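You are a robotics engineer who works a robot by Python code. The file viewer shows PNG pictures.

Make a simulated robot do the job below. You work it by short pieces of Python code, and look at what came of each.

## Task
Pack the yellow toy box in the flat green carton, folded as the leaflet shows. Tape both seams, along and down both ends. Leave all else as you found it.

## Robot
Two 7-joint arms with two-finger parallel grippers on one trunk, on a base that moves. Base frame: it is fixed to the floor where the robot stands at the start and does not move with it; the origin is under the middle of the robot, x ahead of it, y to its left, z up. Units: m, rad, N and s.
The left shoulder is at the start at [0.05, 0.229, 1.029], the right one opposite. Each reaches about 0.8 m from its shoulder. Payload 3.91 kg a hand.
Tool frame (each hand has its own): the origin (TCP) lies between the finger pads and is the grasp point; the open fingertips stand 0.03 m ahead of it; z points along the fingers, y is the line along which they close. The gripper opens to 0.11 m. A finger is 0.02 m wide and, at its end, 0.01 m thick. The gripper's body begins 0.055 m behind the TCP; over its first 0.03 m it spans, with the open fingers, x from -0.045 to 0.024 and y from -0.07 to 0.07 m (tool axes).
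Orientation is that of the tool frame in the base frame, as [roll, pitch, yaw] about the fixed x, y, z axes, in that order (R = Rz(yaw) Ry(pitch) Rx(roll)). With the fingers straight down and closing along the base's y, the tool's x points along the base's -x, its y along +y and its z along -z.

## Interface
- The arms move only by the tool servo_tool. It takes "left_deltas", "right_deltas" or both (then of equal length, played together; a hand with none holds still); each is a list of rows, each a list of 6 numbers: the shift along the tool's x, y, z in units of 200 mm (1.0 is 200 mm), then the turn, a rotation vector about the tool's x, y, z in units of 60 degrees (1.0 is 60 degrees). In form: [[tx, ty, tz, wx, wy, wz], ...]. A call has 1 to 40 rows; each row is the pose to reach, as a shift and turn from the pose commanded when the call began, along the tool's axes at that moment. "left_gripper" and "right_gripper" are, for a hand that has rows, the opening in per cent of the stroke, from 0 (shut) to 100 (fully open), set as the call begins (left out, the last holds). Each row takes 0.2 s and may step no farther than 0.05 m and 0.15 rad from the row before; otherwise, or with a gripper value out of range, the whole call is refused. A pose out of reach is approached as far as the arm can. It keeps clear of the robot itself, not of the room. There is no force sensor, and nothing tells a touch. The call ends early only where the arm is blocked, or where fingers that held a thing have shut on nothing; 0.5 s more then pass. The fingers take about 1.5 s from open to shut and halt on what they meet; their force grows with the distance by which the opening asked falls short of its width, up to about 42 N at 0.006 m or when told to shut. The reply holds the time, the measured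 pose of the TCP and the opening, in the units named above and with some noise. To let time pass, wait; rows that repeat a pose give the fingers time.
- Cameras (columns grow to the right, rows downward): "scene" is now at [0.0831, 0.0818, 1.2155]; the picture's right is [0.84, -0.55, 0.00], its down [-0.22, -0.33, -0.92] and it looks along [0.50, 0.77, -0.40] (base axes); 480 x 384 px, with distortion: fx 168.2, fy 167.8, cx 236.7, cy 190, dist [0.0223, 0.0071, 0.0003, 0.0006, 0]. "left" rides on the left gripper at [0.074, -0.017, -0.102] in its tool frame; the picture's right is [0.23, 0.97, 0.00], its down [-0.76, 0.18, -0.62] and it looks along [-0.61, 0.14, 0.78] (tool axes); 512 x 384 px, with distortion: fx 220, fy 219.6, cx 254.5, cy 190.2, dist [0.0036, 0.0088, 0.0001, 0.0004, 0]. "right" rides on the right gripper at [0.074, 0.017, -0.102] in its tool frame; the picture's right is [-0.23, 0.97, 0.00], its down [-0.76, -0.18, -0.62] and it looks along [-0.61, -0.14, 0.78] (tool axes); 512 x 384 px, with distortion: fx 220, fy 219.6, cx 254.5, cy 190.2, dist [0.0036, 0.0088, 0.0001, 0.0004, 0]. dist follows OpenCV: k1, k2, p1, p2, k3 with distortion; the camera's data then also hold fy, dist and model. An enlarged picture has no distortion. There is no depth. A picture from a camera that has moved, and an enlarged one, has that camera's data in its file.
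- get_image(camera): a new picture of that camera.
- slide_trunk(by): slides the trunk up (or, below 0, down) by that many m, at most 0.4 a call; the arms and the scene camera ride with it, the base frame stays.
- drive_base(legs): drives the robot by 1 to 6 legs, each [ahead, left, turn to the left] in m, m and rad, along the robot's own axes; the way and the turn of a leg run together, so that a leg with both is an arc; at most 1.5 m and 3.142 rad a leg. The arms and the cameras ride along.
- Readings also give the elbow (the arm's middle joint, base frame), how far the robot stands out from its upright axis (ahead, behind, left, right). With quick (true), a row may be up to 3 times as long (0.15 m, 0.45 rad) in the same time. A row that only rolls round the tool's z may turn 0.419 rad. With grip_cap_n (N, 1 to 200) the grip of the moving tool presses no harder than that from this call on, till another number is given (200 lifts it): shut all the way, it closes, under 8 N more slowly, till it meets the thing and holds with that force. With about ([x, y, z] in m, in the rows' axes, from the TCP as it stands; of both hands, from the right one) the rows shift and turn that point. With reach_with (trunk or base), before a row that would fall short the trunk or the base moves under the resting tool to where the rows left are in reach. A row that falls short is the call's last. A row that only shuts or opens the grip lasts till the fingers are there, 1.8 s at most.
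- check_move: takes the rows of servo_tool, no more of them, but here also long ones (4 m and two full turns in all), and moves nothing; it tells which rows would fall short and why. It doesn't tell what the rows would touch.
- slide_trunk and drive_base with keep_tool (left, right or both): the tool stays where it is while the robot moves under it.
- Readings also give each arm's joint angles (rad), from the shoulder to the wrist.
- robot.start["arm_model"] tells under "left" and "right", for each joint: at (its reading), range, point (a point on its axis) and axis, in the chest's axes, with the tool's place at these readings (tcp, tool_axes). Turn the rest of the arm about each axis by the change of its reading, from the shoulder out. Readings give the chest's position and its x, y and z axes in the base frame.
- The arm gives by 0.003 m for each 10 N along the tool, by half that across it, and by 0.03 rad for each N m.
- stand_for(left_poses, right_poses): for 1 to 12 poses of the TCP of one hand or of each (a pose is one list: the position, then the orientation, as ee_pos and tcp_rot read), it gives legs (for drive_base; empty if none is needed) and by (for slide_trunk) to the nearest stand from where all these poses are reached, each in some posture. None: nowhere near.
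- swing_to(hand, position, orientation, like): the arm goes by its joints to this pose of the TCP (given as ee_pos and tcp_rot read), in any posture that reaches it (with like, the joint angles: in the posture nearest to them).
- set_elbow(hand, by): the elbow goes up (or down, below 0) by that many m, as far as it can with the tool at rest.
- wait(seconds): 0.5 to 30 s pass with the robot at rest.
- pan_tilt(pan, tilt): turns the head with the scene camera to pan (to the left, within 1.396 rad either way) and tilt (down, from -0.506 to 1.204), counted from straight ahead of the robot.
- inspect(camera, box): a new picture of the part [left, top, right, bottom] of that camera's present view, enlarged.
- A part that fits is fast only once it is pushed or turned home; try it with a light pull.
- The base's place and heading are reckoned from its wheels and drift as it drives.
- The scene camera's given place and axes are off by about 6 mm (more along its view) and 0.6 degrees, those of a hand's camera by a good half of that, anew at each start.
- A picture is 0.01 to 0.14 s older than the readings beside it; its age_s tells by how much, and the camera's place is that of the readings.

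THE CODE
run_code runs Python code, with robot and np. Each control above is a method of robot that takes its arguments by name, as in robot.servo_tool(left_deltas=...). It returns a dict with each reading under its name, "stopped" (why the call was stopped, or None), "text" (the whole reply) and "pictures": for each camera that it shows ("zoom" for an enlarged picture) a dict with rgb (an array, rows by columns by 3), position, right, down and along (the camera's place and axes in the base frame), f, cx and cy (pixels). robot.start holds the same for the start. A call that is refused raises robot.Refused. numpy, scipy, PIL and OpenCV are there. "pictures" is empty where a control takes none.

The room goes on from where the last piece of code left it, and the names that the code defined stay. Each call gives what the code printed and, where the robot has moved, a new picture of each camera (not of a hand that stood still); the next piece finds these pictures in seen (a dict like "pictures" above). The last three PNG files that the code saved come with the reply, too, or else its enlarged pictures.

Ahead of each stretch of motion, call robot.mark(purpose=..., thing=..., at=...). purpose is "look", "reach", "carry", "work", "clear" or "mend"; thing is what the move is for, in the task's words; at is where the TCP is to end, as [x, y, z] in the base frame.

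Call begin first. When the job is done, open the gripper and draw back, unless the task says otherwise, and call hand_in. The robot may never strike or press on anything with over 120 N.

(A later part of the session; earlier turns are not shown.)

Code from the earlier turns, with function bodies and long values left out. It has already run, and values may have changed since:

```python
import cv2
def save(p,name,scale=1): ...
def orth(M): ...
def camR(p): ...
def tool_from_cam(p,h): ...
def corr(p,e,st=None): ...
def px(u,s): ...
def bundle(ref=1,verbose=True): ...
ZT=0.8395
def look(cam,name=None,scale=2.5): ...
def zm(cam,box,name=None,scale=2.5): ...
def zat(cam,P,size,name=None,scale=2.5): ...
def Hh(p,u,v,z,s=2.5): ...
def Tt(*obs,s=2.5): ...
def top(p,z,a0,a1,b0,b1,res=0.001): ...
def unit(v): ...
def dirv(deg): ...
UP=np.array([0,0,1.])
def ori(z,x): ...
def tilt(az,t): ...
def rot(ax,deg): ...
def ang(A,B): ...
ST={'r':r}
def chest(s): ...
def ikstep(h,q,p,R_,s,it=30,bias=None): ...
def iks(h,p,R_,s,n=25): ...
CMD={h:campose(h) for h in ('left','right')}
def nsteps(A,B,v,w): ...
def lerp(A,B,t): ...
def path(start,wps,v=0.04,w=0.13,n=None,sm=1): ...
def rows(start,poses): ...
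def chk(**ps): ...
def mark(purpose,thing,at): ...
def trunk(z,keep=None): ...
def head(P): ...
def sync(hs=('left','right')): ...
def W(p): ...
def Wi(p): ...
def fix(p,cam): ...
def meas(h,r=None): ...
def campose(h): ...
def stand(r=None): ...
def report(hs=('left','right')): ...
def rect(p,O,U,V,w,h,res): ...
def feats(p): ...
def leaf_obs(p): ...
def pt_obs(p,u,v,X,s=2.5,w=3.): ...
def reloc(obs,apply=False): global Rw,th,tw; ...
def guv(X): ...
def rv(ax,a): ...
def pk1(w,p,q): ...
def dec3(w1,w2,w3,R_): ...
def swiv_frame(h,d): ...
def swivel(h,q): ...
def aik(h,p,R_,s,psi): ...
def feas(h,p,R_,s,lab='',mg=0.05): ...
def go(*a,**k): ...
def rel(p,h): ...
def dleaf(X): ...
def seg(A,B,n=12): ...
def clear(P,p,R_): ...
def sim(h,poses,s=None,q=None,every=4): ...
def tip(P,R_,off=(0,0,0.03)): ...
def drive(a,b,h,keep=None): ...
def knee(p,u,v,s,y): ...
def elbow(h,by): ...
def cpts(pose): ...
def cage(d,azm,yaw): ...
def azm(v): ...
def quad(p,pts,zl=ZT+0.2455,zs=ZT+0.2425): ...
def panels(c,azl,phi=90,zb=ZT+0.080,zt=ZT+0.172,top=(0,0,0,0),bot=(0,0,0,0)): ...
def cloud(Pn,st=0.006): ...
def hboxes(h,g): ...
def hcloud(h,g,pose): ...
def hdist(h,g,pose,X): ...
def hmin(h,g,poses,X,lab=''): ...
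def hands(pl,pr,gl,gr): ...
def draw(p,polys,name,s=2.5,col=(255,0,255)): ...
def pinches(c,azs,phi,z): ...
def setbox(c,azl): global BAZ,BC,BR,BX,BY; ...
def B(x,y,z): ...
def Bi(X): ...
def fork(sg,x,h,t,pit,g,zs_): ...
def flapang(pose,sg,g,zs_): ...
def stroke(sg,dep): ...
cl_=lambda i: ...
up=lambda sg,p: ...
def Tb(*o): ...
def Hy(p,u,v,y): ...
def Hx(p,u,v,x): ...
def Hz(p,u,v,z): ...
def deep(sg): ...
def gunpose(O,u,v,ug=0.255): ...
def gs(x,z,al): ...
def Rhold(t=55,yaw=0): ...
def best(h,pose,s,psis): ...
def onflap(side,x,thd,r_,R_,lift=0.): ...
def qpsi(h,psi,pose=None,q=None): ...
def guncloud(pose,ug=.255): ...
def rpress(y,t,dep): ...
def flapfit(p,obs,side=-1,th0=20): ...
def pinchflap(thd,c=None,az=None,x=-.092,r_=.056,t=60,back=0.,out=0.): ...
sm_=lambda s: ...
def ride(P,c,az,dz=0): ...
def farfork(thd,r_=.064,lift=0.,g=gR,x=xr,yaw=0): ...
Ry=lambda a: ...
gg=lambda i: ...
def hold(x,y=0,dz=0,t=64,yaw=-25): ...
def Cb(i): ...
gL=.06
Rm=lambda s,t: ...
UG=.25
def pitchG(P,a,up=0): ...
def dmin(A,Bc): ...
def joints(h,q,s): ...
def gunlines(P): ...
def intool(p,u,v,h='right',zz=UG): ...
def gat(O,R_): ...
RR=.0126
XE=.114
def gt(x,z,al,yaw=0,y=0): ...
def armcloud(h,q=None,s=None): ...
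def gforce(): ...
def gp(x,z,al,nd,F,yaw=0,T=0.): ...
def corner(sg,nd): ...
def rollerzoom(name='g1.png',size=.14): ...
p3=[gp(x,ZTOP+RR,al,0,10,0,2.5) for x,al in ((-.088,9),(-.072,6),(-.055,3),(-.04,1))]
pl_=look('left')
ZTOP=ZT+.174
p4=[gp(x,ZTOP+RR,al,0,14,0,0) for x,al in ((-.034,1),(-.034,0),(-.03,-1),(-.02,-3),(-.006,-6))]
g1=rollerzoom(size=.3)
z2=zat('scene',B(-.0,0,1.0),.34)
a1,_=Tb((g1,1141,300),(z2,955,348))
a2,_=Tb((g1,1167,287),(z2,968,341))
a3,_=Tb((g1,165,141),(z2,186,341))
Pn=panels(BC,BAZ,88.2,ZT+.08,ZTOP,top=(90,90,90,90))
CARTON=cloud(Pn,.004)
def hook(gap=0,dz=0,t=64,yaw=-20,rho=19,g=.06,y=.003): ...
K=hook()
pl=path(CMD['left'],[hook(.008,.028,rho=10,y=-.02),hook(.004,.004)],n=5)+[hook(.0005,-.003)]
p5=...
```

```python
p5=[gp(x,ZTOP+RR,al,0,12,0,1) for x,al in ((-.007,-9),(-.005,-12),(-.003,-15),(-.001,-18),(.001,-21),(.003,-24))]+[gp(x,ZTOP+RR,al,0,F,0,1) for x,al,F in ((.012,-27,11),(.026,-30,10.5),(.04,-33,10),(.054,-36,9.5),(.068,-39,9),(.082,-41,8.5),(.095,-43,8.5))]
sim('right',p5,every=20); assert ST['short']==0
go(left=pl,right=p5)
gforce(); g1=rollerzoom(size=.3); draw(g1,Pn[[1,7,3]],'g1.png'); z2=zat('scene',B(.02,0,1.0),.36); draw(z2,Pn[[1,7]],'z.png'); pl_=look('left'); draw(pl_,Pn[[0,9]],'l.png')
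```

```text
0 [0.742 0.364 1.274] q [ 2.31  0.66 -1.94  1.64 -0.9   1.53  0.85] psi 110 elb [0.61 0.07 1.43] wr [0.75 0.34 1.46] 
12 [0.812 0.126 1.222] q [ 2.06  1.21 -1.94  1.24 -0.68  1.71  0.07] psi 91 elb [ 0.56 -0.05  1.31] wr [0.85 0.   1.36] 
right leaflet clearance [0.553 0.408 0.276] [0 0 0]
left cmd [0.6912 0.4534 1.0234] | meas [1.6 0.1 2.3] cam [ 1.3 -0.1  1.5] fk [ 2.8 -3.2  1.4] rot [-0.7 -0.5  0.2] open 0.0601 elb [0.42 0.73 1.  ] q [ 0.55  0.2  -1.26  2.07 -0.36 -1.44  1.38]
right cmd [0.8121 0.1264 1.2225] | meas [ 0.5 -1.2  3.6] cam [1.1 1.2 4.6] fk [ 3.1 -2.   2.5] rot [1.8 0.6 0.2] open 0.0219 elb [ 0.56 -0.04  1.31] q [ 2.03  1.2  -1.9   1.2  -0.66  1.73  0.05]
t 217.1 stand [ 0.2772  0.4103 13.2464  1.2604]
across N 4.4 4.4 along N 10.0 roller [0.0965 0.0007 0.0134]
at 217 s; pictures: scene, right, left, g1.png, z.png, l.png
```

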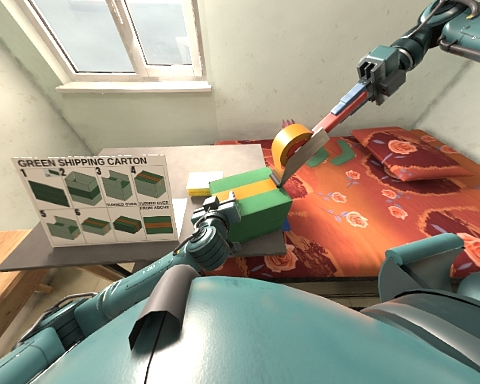

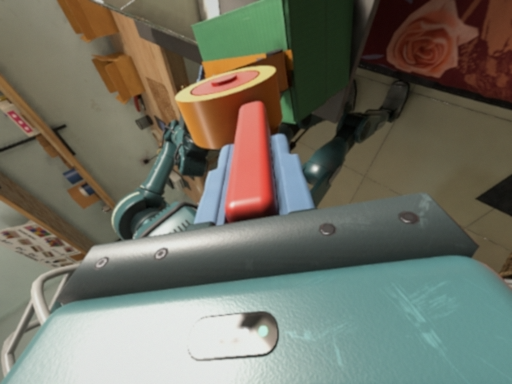

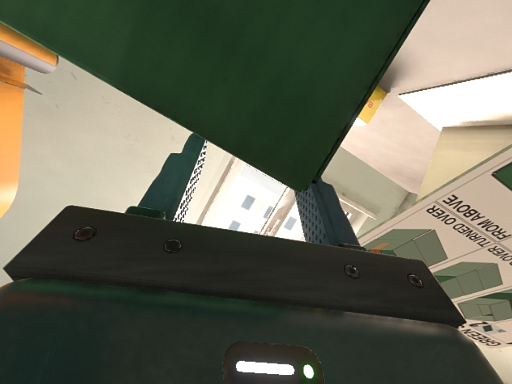

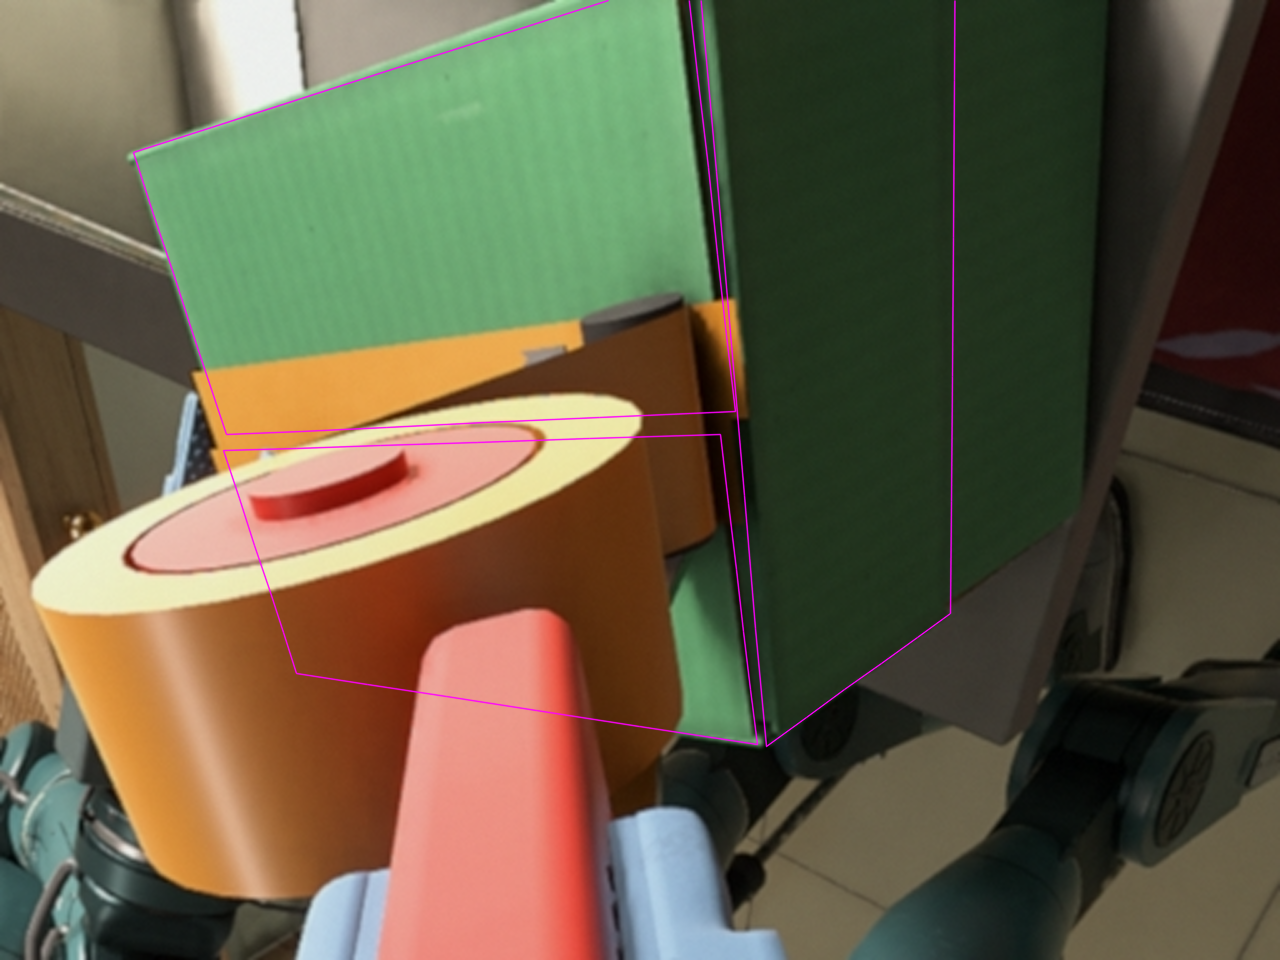

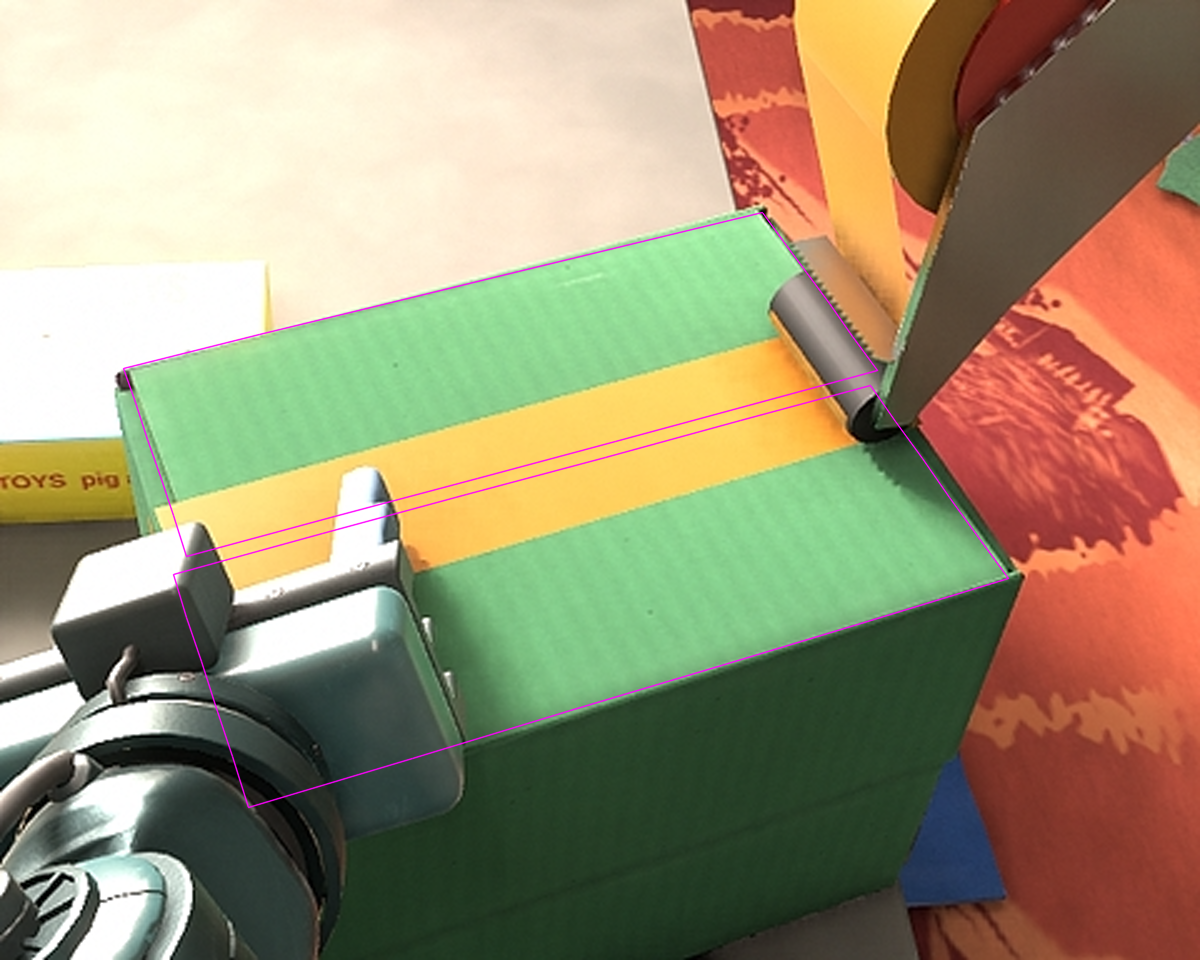

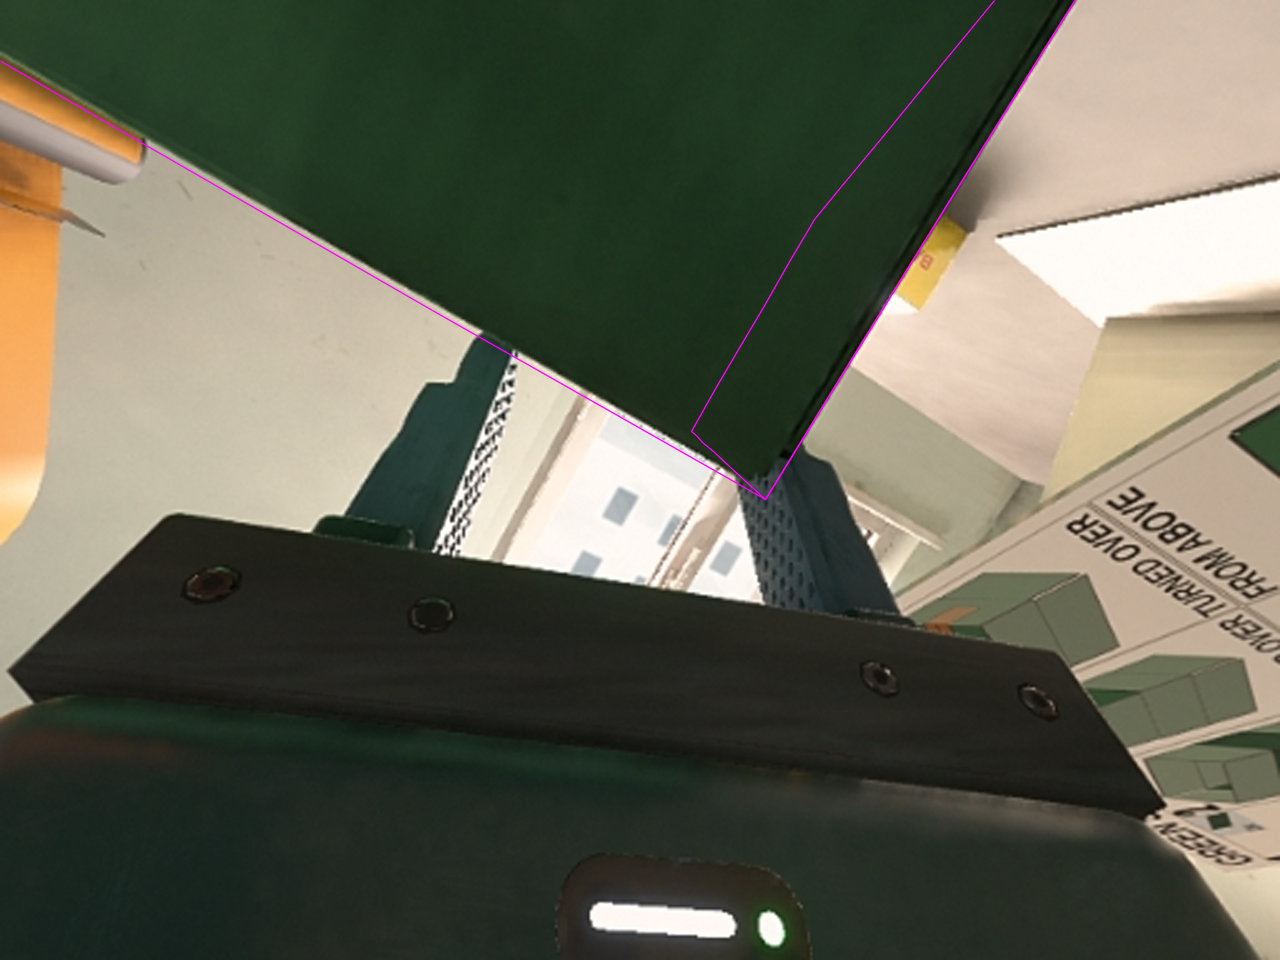

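```python
XE=.1135
p6=[gp(.104,ZTOP+RR,-47,0,8,0,1)]+[gp(*corner(1,nd),al,nd,8,yw,.8) for nd,al,yw in ((5,-51,0),(28,-55,-.5),(50,-58,-1),(70,-60,-1.4),(90,-61,-1.7))]+[gp(XE+RR-.001,ZTOP-d,-61,90,8.5,-1.7,.8) for d in (.018,.031,.044,.057)]
sim('right',p6,every=3); assert ST['short']==0
go(right=p6); report(['left'])
gforce(); g1=rollerzoom(size=.22); z2=zat('scene',B(.12,0,.98),.22,'z.png'); pl_=look('left'); draw(pl_,Pn[[0,9]],'l.png')
```

```text
0 [0.818 0.105 1.211] q [ 1.98  1.21 -1.91  1.13 -0.64  1.76 -0.02] psi 92 elb [ 0.56 -0.05  1.31] wr [ 0.86 -0.03  1.34] 
3 [0.827 0.062 1.177] q [ 1.8   1.17 -1.91  0.85 -0.45  1.87 -0.24] psi 99 elb [ 0.57 -0.04  1.29] wr [ 0.87 -0.09  1.28] 
6 [0.826 0.057 1.151] q [ 1.72  1.17 -1.92  0.81 -0.39  1.86 -0.31] psi 102 elb [ 0.58 -0.04  1.27] wr [ 0.87 -0.1   1.24] 
9 [0.826 0.057 1.112] q [ 1.62  1.15 -1.93  0.79 -0.36  1.82 -0.39] psi 107 elb [ 0.58 -0.04  1.26] wr [ 0.87 -0.1   1.2 ] 
right leaflet clearance [0.553 0.636 0.483] [0 0 0]
right cmd [0.8259 0.0572 1.1117] | meas [ 2.1 -2.5 -2.2] cam [ 2.3 -1.8 -0.5] fk [ 3.8 -4.7 -2.1] rot [-1.8 -0.3  0. ] open 0.0219 elb [ 0.58 -0.03  1.26] q [ 1.65  1.13 -1.97  0.75 -0.37  1.83 -0.41]
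t 219.7 stand [ 0.2772  0.4103 13.2464  1.2586]
left cmd [0.6912 0.4534 1.0234] | meas [1.9 0.2 2.3] cam [ 1.5 -0.1  1.5] fk [ 2.8 -3.   0.9] rot [-0.6 -0.5  0.3] open 0.0602 elb [0.43 0.73 1.  ] q [ 0.56  0.2  -1.26  2.07 -0.36 -1.44  1.38]
t 219.7 stand [ 0.2772  0.4103 13.2464  1.2586]
across N -4.1 -4.4 along N 5.0 roller [ 0.1254  0.0007 -0.0584]
at 220 s; pictures: scene, right, g1.png, z.png, l.png
```

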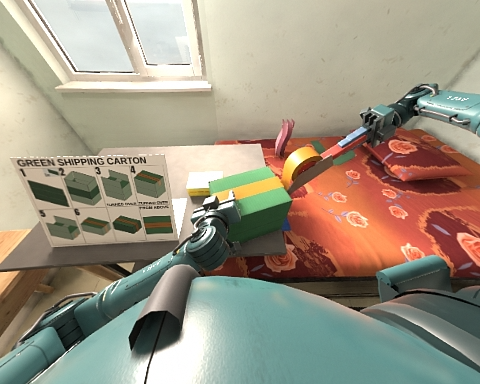

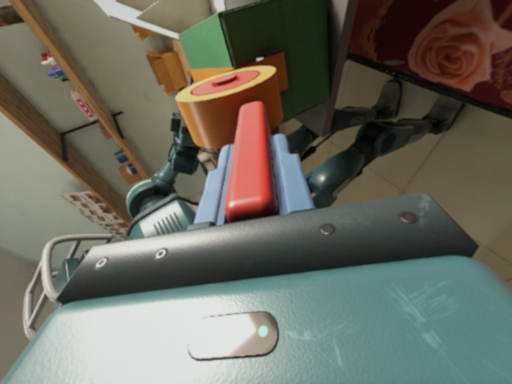

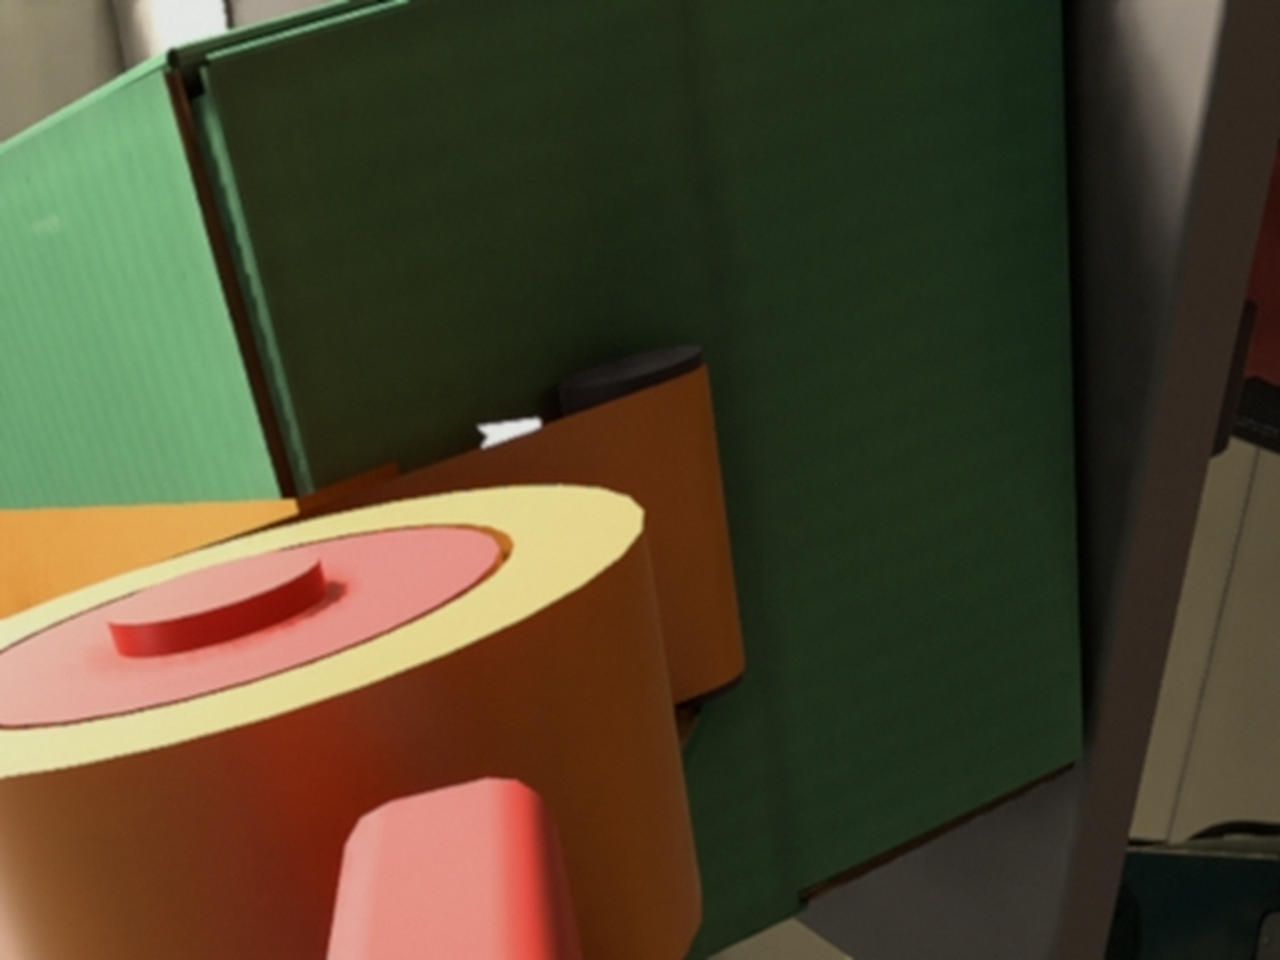

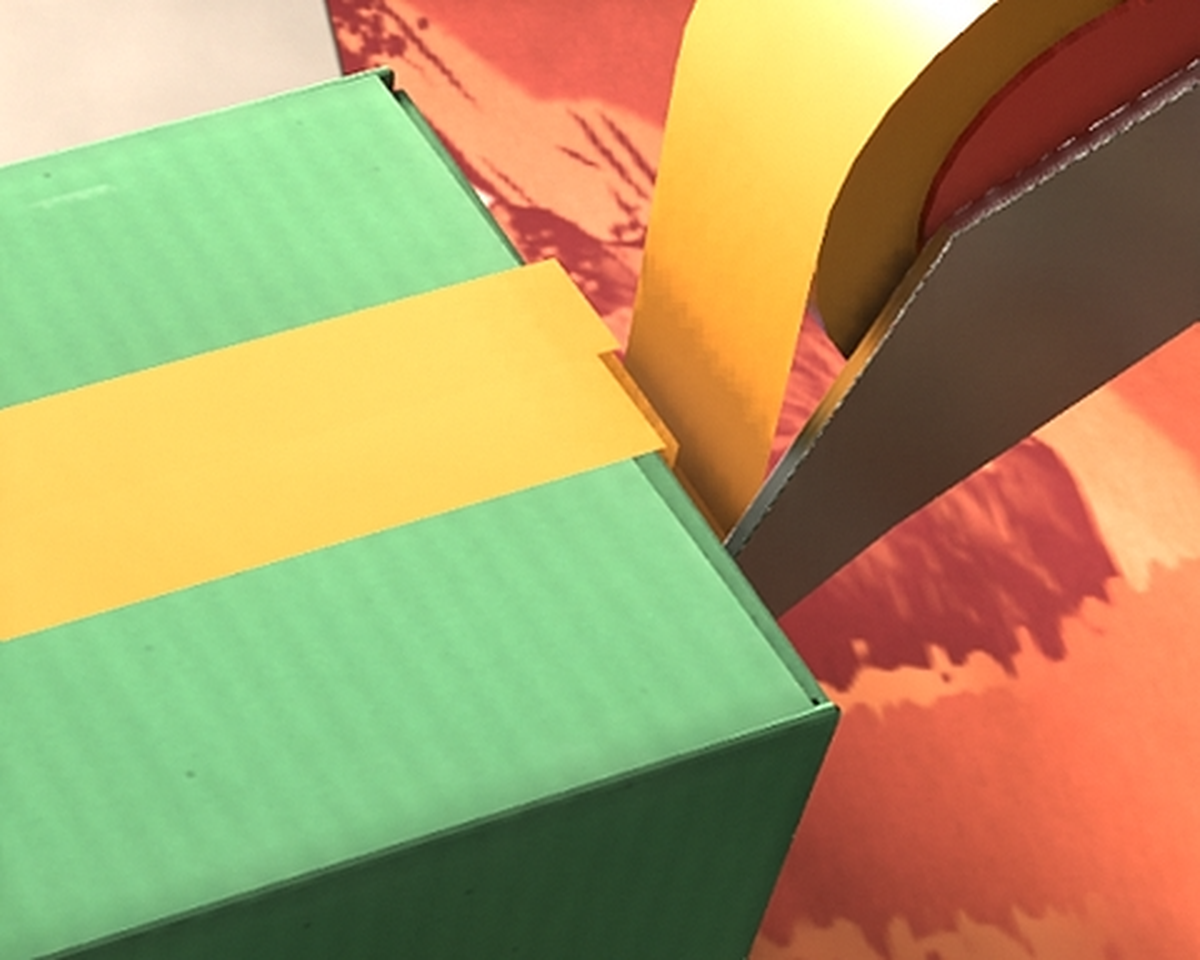

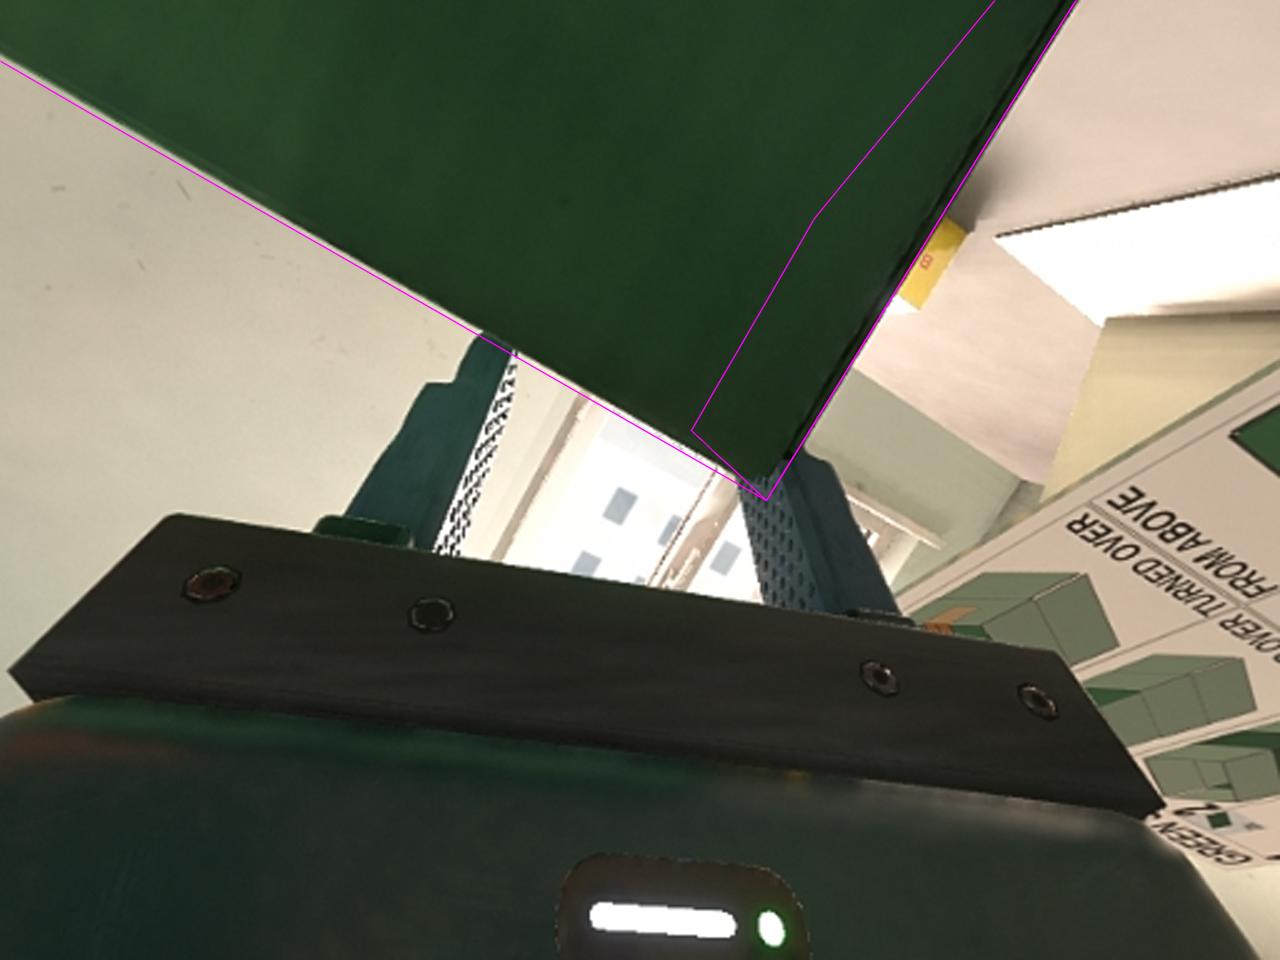

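```python
g2=zat('right',B(XE,.024,ZTOP-.035),.08)
def boost(p,name,gam=.55): save(cv2.resize((255*(p['rgb']/255.)**gam).astype(np.uint8),None,fx=2.5,fy=2.5,interpolation=cv2.INTER_CUBIC),name)
boost(g2,'g2.png')
print(Hx(g1,398,463,XE)-[0,0,ZTOP-ZT],Hx(g1,302,497,XE)-[0,0,ZTOP-ZT],Hx(g1,402,470,XE)-[0,0,ZTOP-ZT],Hx(g1,558,417,XE)-[0,0,ZTOP-ZT],Hx(g1,712,300,XE)-[0,0,ZTOP-ZT])
```

```text
[ 0.1135  0.0251 -0.0192] [ 0.1135  0.0253 -0.0008] [ 0.1135  0.0239 -0.0196] [ 0.1135  0.0231 -0.0511] [ 0.1135  0.0317 -0.0859]
at 220 s; pictures: g2.png
```

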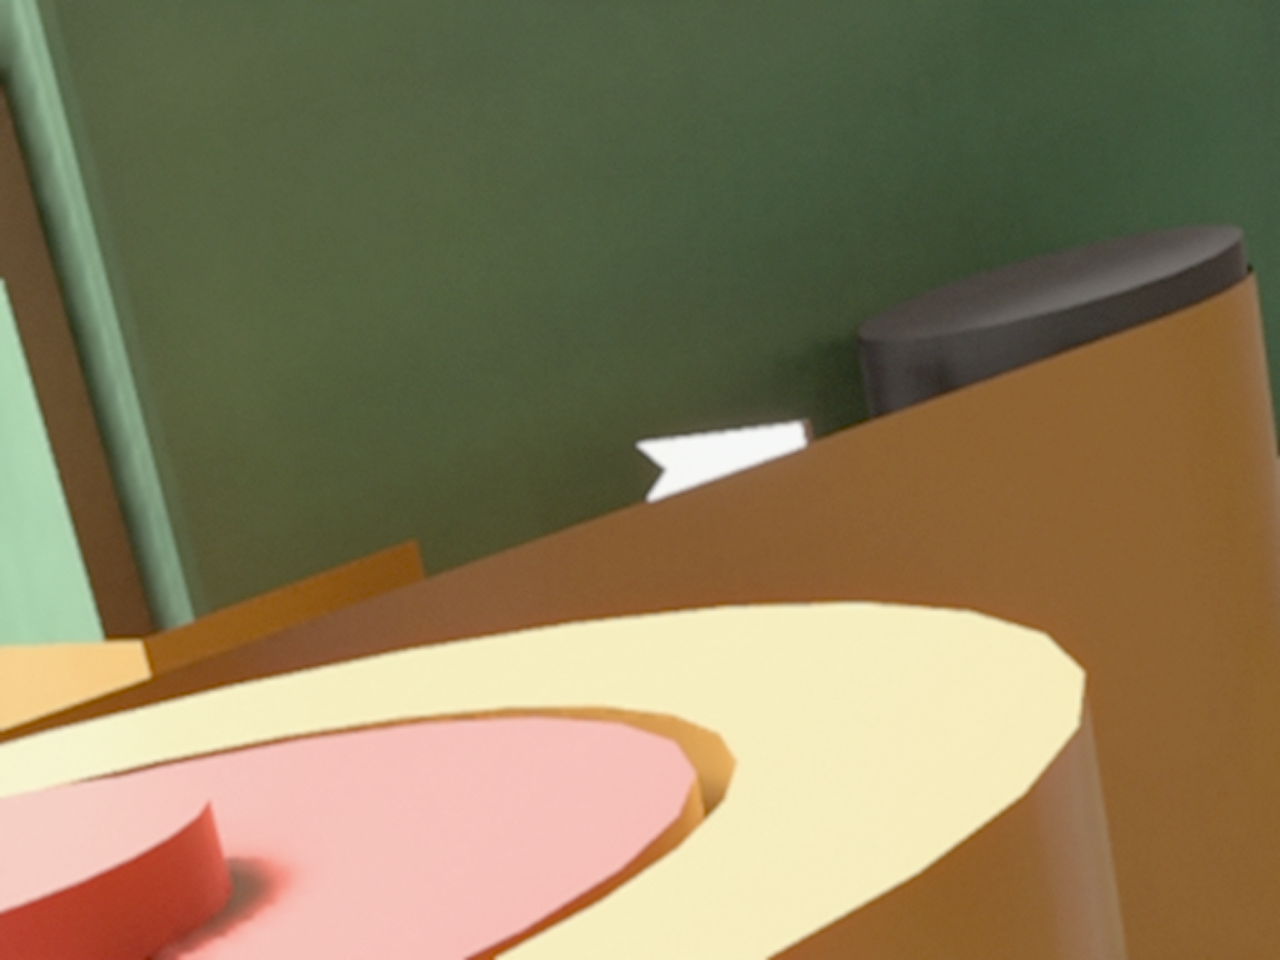

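```python
WG=4.
_gp=gp
def gp(*a):
    p,R_=_gp(*a); return p-np.cross(.03*np.cross(R_@[0,-.018,.13],-WG*UP),R_@[0,.032,UG]),R_
XR=XE+RR-.0012
p7=[gp(XR,ZTOP-.04,-62,90,3,-1.7,0),gp(XR,ZTOP-.018,-63,90,3,-1.7,0),gp(XR,ZTOP-.013,-63,90,10,-1.7,0)]+[gp(XR,ZTOP-d,-63,90,10.5,-1.7,.8) for d in (.022,.034,.046,.058)]
for p in [CMD['right']]+p7: print((Bi(p[0]+p[1]@[0,.032,UG])-[0,0,ZTOP]).round(4))
sim('right',p7,every=9); assert ST['short']==0
mark('mend','tape on the bottom seam',p7[-1][0])
go(right=p7); report(['left'])
gforce(); g1=rollerzoom(None,size=.22); boost(g1,'g1.png'); pl_=look('left'); draw(pl_,Pn[[0,9]],'l.png')
```

```text
[ 0.1178 -0.0003 -0.051 ]
[ 0.12   -0.     -0.0344]
[ 0.1202 -0.     -0.0124]
[ 0.114  -0.0003 -0.0016]
[ 0.1143 -0.0003 -0.0114]
[ 0.1143 -0.0003 -0.0234]
[ 0.1143 -0.0003 -0.0354]
[ 0.1143 -0.0003 -0.0474]
0 [0.827 0.053 1.125] q [ 1.66  1.14 -1.96  0.75 -0.33  1.87 -0.39] psi 107 elb [ 0.58 -0.03  1.26] wr [ 0.87 -0.11  1.21] 
6 [0.826 0.056 1.108] q [ 1.61  1.13 -1.96  0.75 -0.31  1.85 -0.42] psi 109 elb [ 0.58 -0.03  1.26] wr [ 0.87 -0.11  1.19] 
right leaflet clearance [0.552 0.649 0.521] [0 6 4]
right cmd [0.8262 0.0557 1.1081] | meas [ 1.5 -4.4  0.8] cam [ 1.8 -4.7  1.8] fk [ 4. -6. -0.] rot [-2.2 -0.5  0. ] open 0.0219 elb [ 0.59 -0.03  1.26] q [ 1.6   1.12 -1.93  0.7  -0.36  1.87 -0.42]
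t 221.4 stand [ 0.2772  0.4103 13.2464  1.2587]
left cmd [0.6912 0.4534 1.0234] | meas [2.3 0.3 0.9] cam [ 0.6 -0.   1.3] fk [ 2.8 -2.1  1. ] rot [-0.5 -0.3  0.3] open 0.0606 elb [0.43 0.73 1.  ] q [ 0.56  0.2  -1.26  2.07 -0.36 -1.45  1.38]
t 221.4 stand [ 0.2772  0.4103 13.2464  1.2587]
across N -5.2 -5.2 along N 16.0 roller [ 0.1255 -0.0004 -0.0544]
at 221 s; pictures: scene, g1.png, l.png
```

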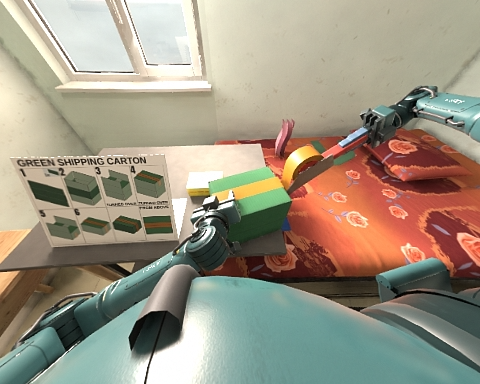

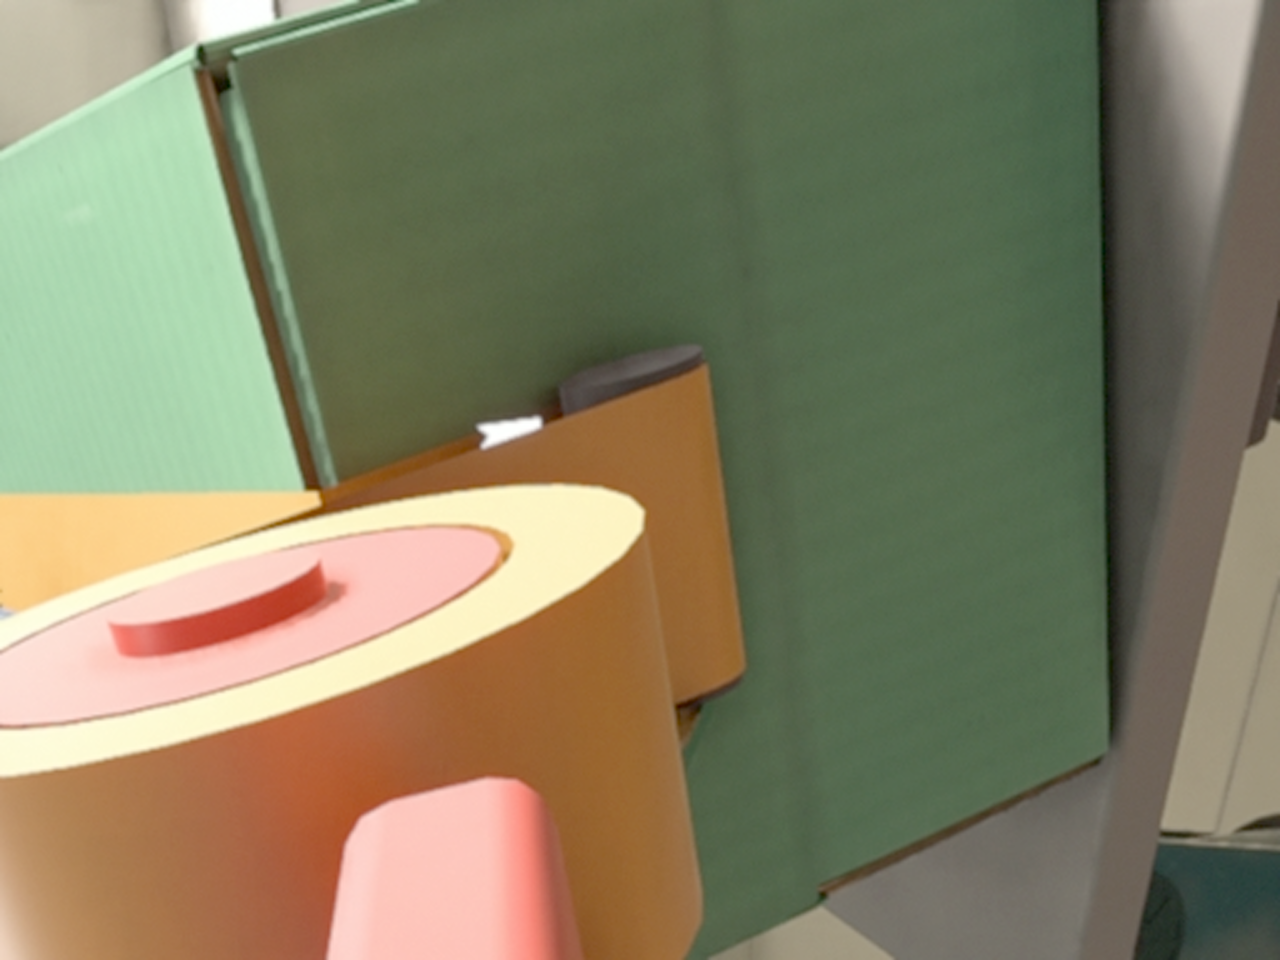

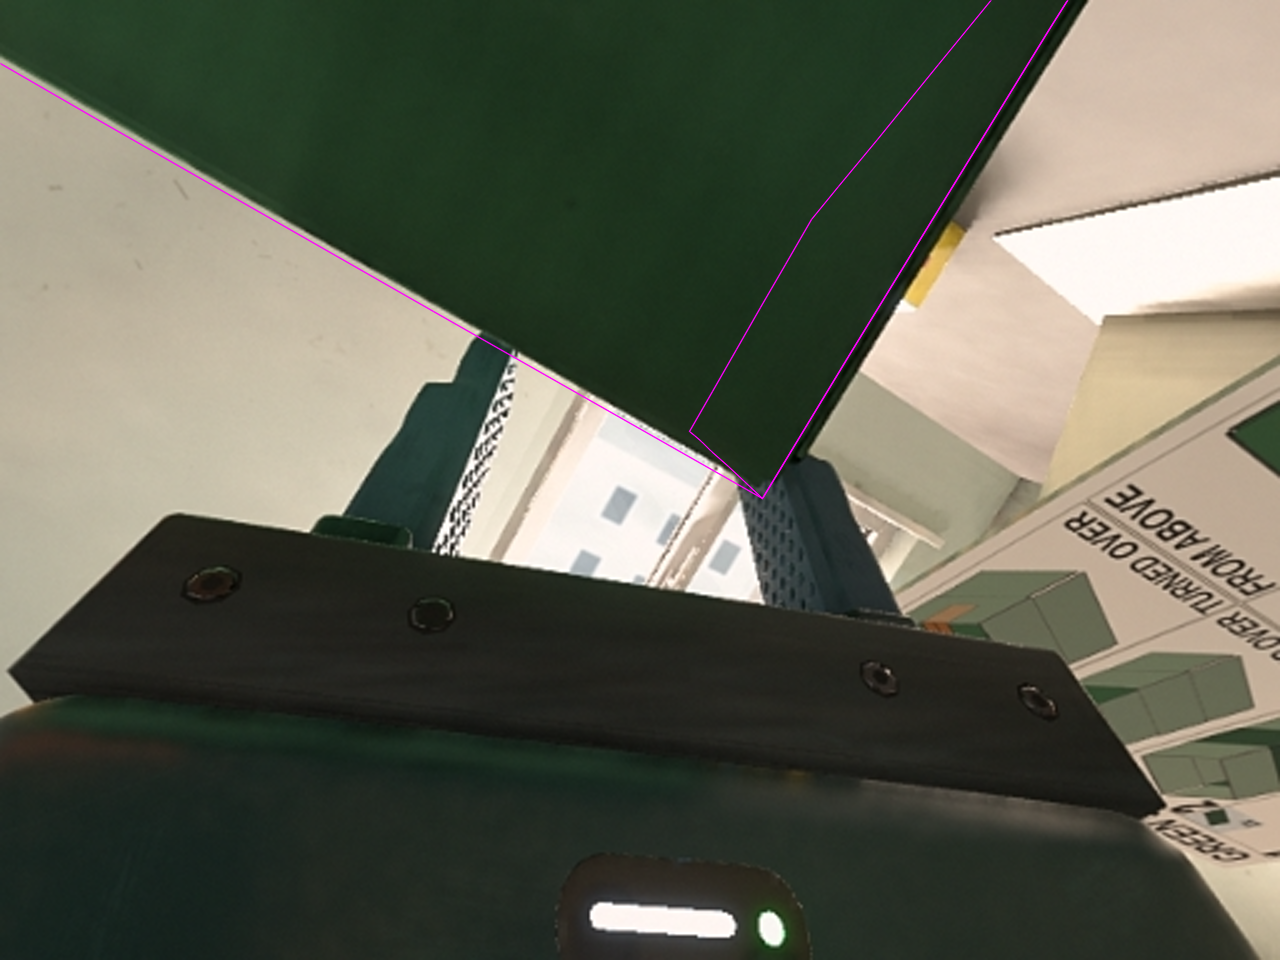

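```python
p8=[gp(XR,ZTOP-.058,al,90,F,-1.7,0) for al,F in ((-57,8),(-51,7),(-45,6.5),(-39,6))]
sim('right',p8,every=9); assert ST['short']==0
mark('work','cut of the tape',p8[-1][0])
go(right=p8)
gforce(); g1=rollerzoom(None,size=.16); boost(g1,'g1.png'); z2=zat('scene',B(.12,0,.99),.22,'z.png')
```

```text
0 [0.822 0.071 1.128] q [ 1.73  1.21 -1.94  0.95 -0.45  1.75 -0.3 ] psi 103 elb [ 0.57 -0.05  1.27] wr [ 0.86 -0.08  1.23] 
3 [0.807 0.13  1.176] q [ 2.01  1.26 -1.95  1.36 -0.77  1.59  0.09] psi 93 elb [ 0.55 -0.06  1.3 ] wr [0.84 0.01 1.32] 
right leaflet clearance [0.552 0.589 0.453] [0 3 3]
right cmd [0.8068 0.1303 1.1761] | meas [ 1.2 -4.1 -1. ] cam [ 2.3 -3.2  1.7] fk [ 4.1 -4.8 -0.6] rot [-2.5 -0.6 -0. ] open 0.0219 elb [ 0.55 -0.06  1.31] q [ 2.03  1.24 -1.97  1.35 -0.8   1.6   0.08]
t 222.7 stand [ 0.2772  0.4103 13.2464  1.2601]
across N -5.9 -6.1 along N 9.0 roller [ 0.1269  0.001  -0.0562]
at 223 s; pictures: scene, right, g1.png, z.png
```

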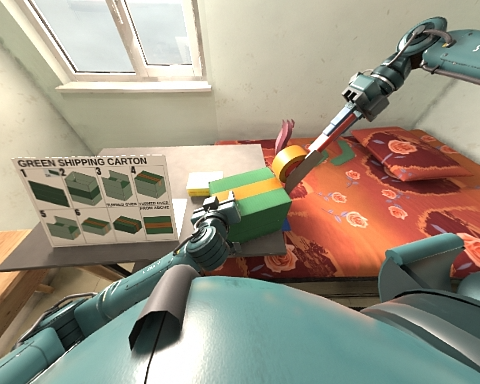

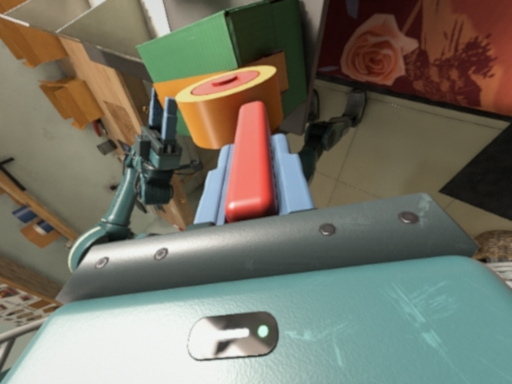

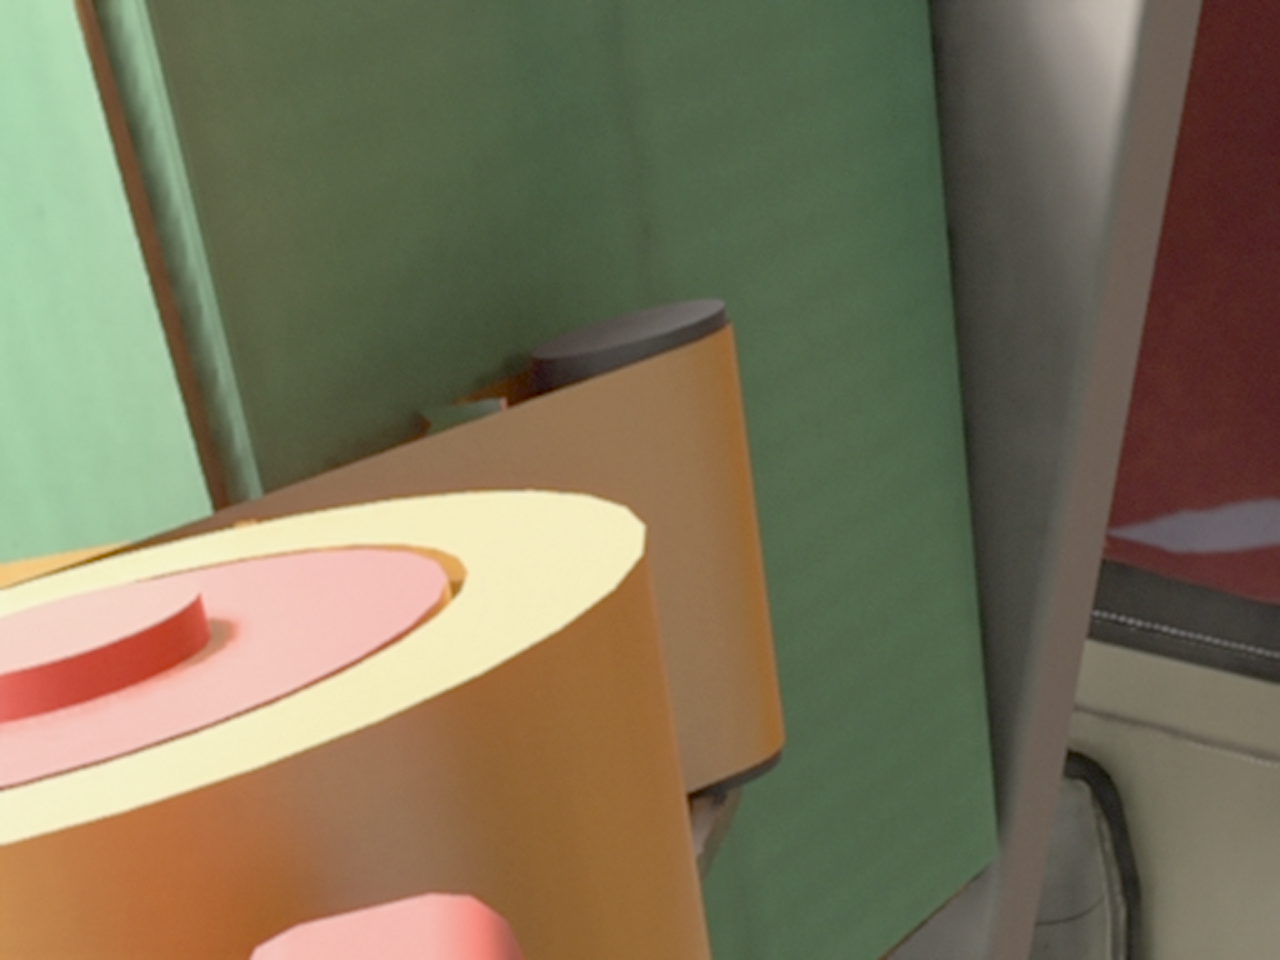

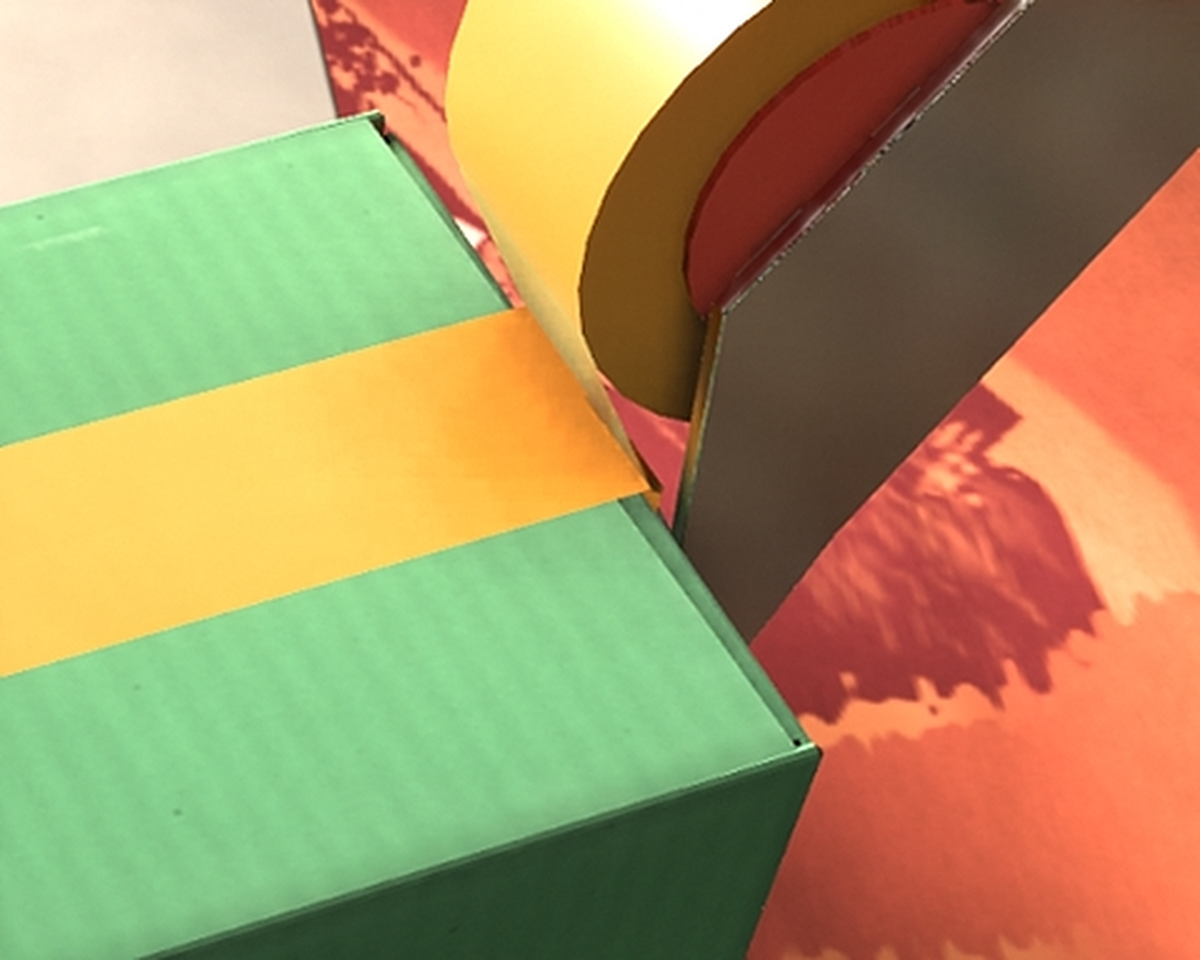

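```python
p9=[gp(XR+.006,ZTOP-.058,-40,90,0,-1.7,0),gp(XR+.024,ZTOP-.058,-43,90,0,-1.7,0)]
mark('clear','tape gun',p9[-1][0])
go(right=p9)
gforce(); g1=rollerzoom(None,size=.2); boost(g1,'g1.png'); z2=zat('scene',B(.13,0,.98),.22,'z.png')
```

```text
right cmd [0.8201 0.0841 1.162 ] | meas [ 2.2 -0.4 -1.6] cam [ 2.2 -1.4  0.8] fk [ 4.6 -2.8 -1.3] rot [-0.7 -0.1 -0.2] open 0.0219 elb [ 0.56 -0.05  1.3 ] q [ 1.93  1.23 -1.95  1.12 -0.71  1.68 -0.11]
t 223.6 stand [ 0.2772  0.4103 13.2464  1.2601]
across N -1.7 -1.9 along N 2.0 roller [ 0.1516  0.002  -0.0577]
at 224 s; pictures: scene, right, g1.png, z.png
```

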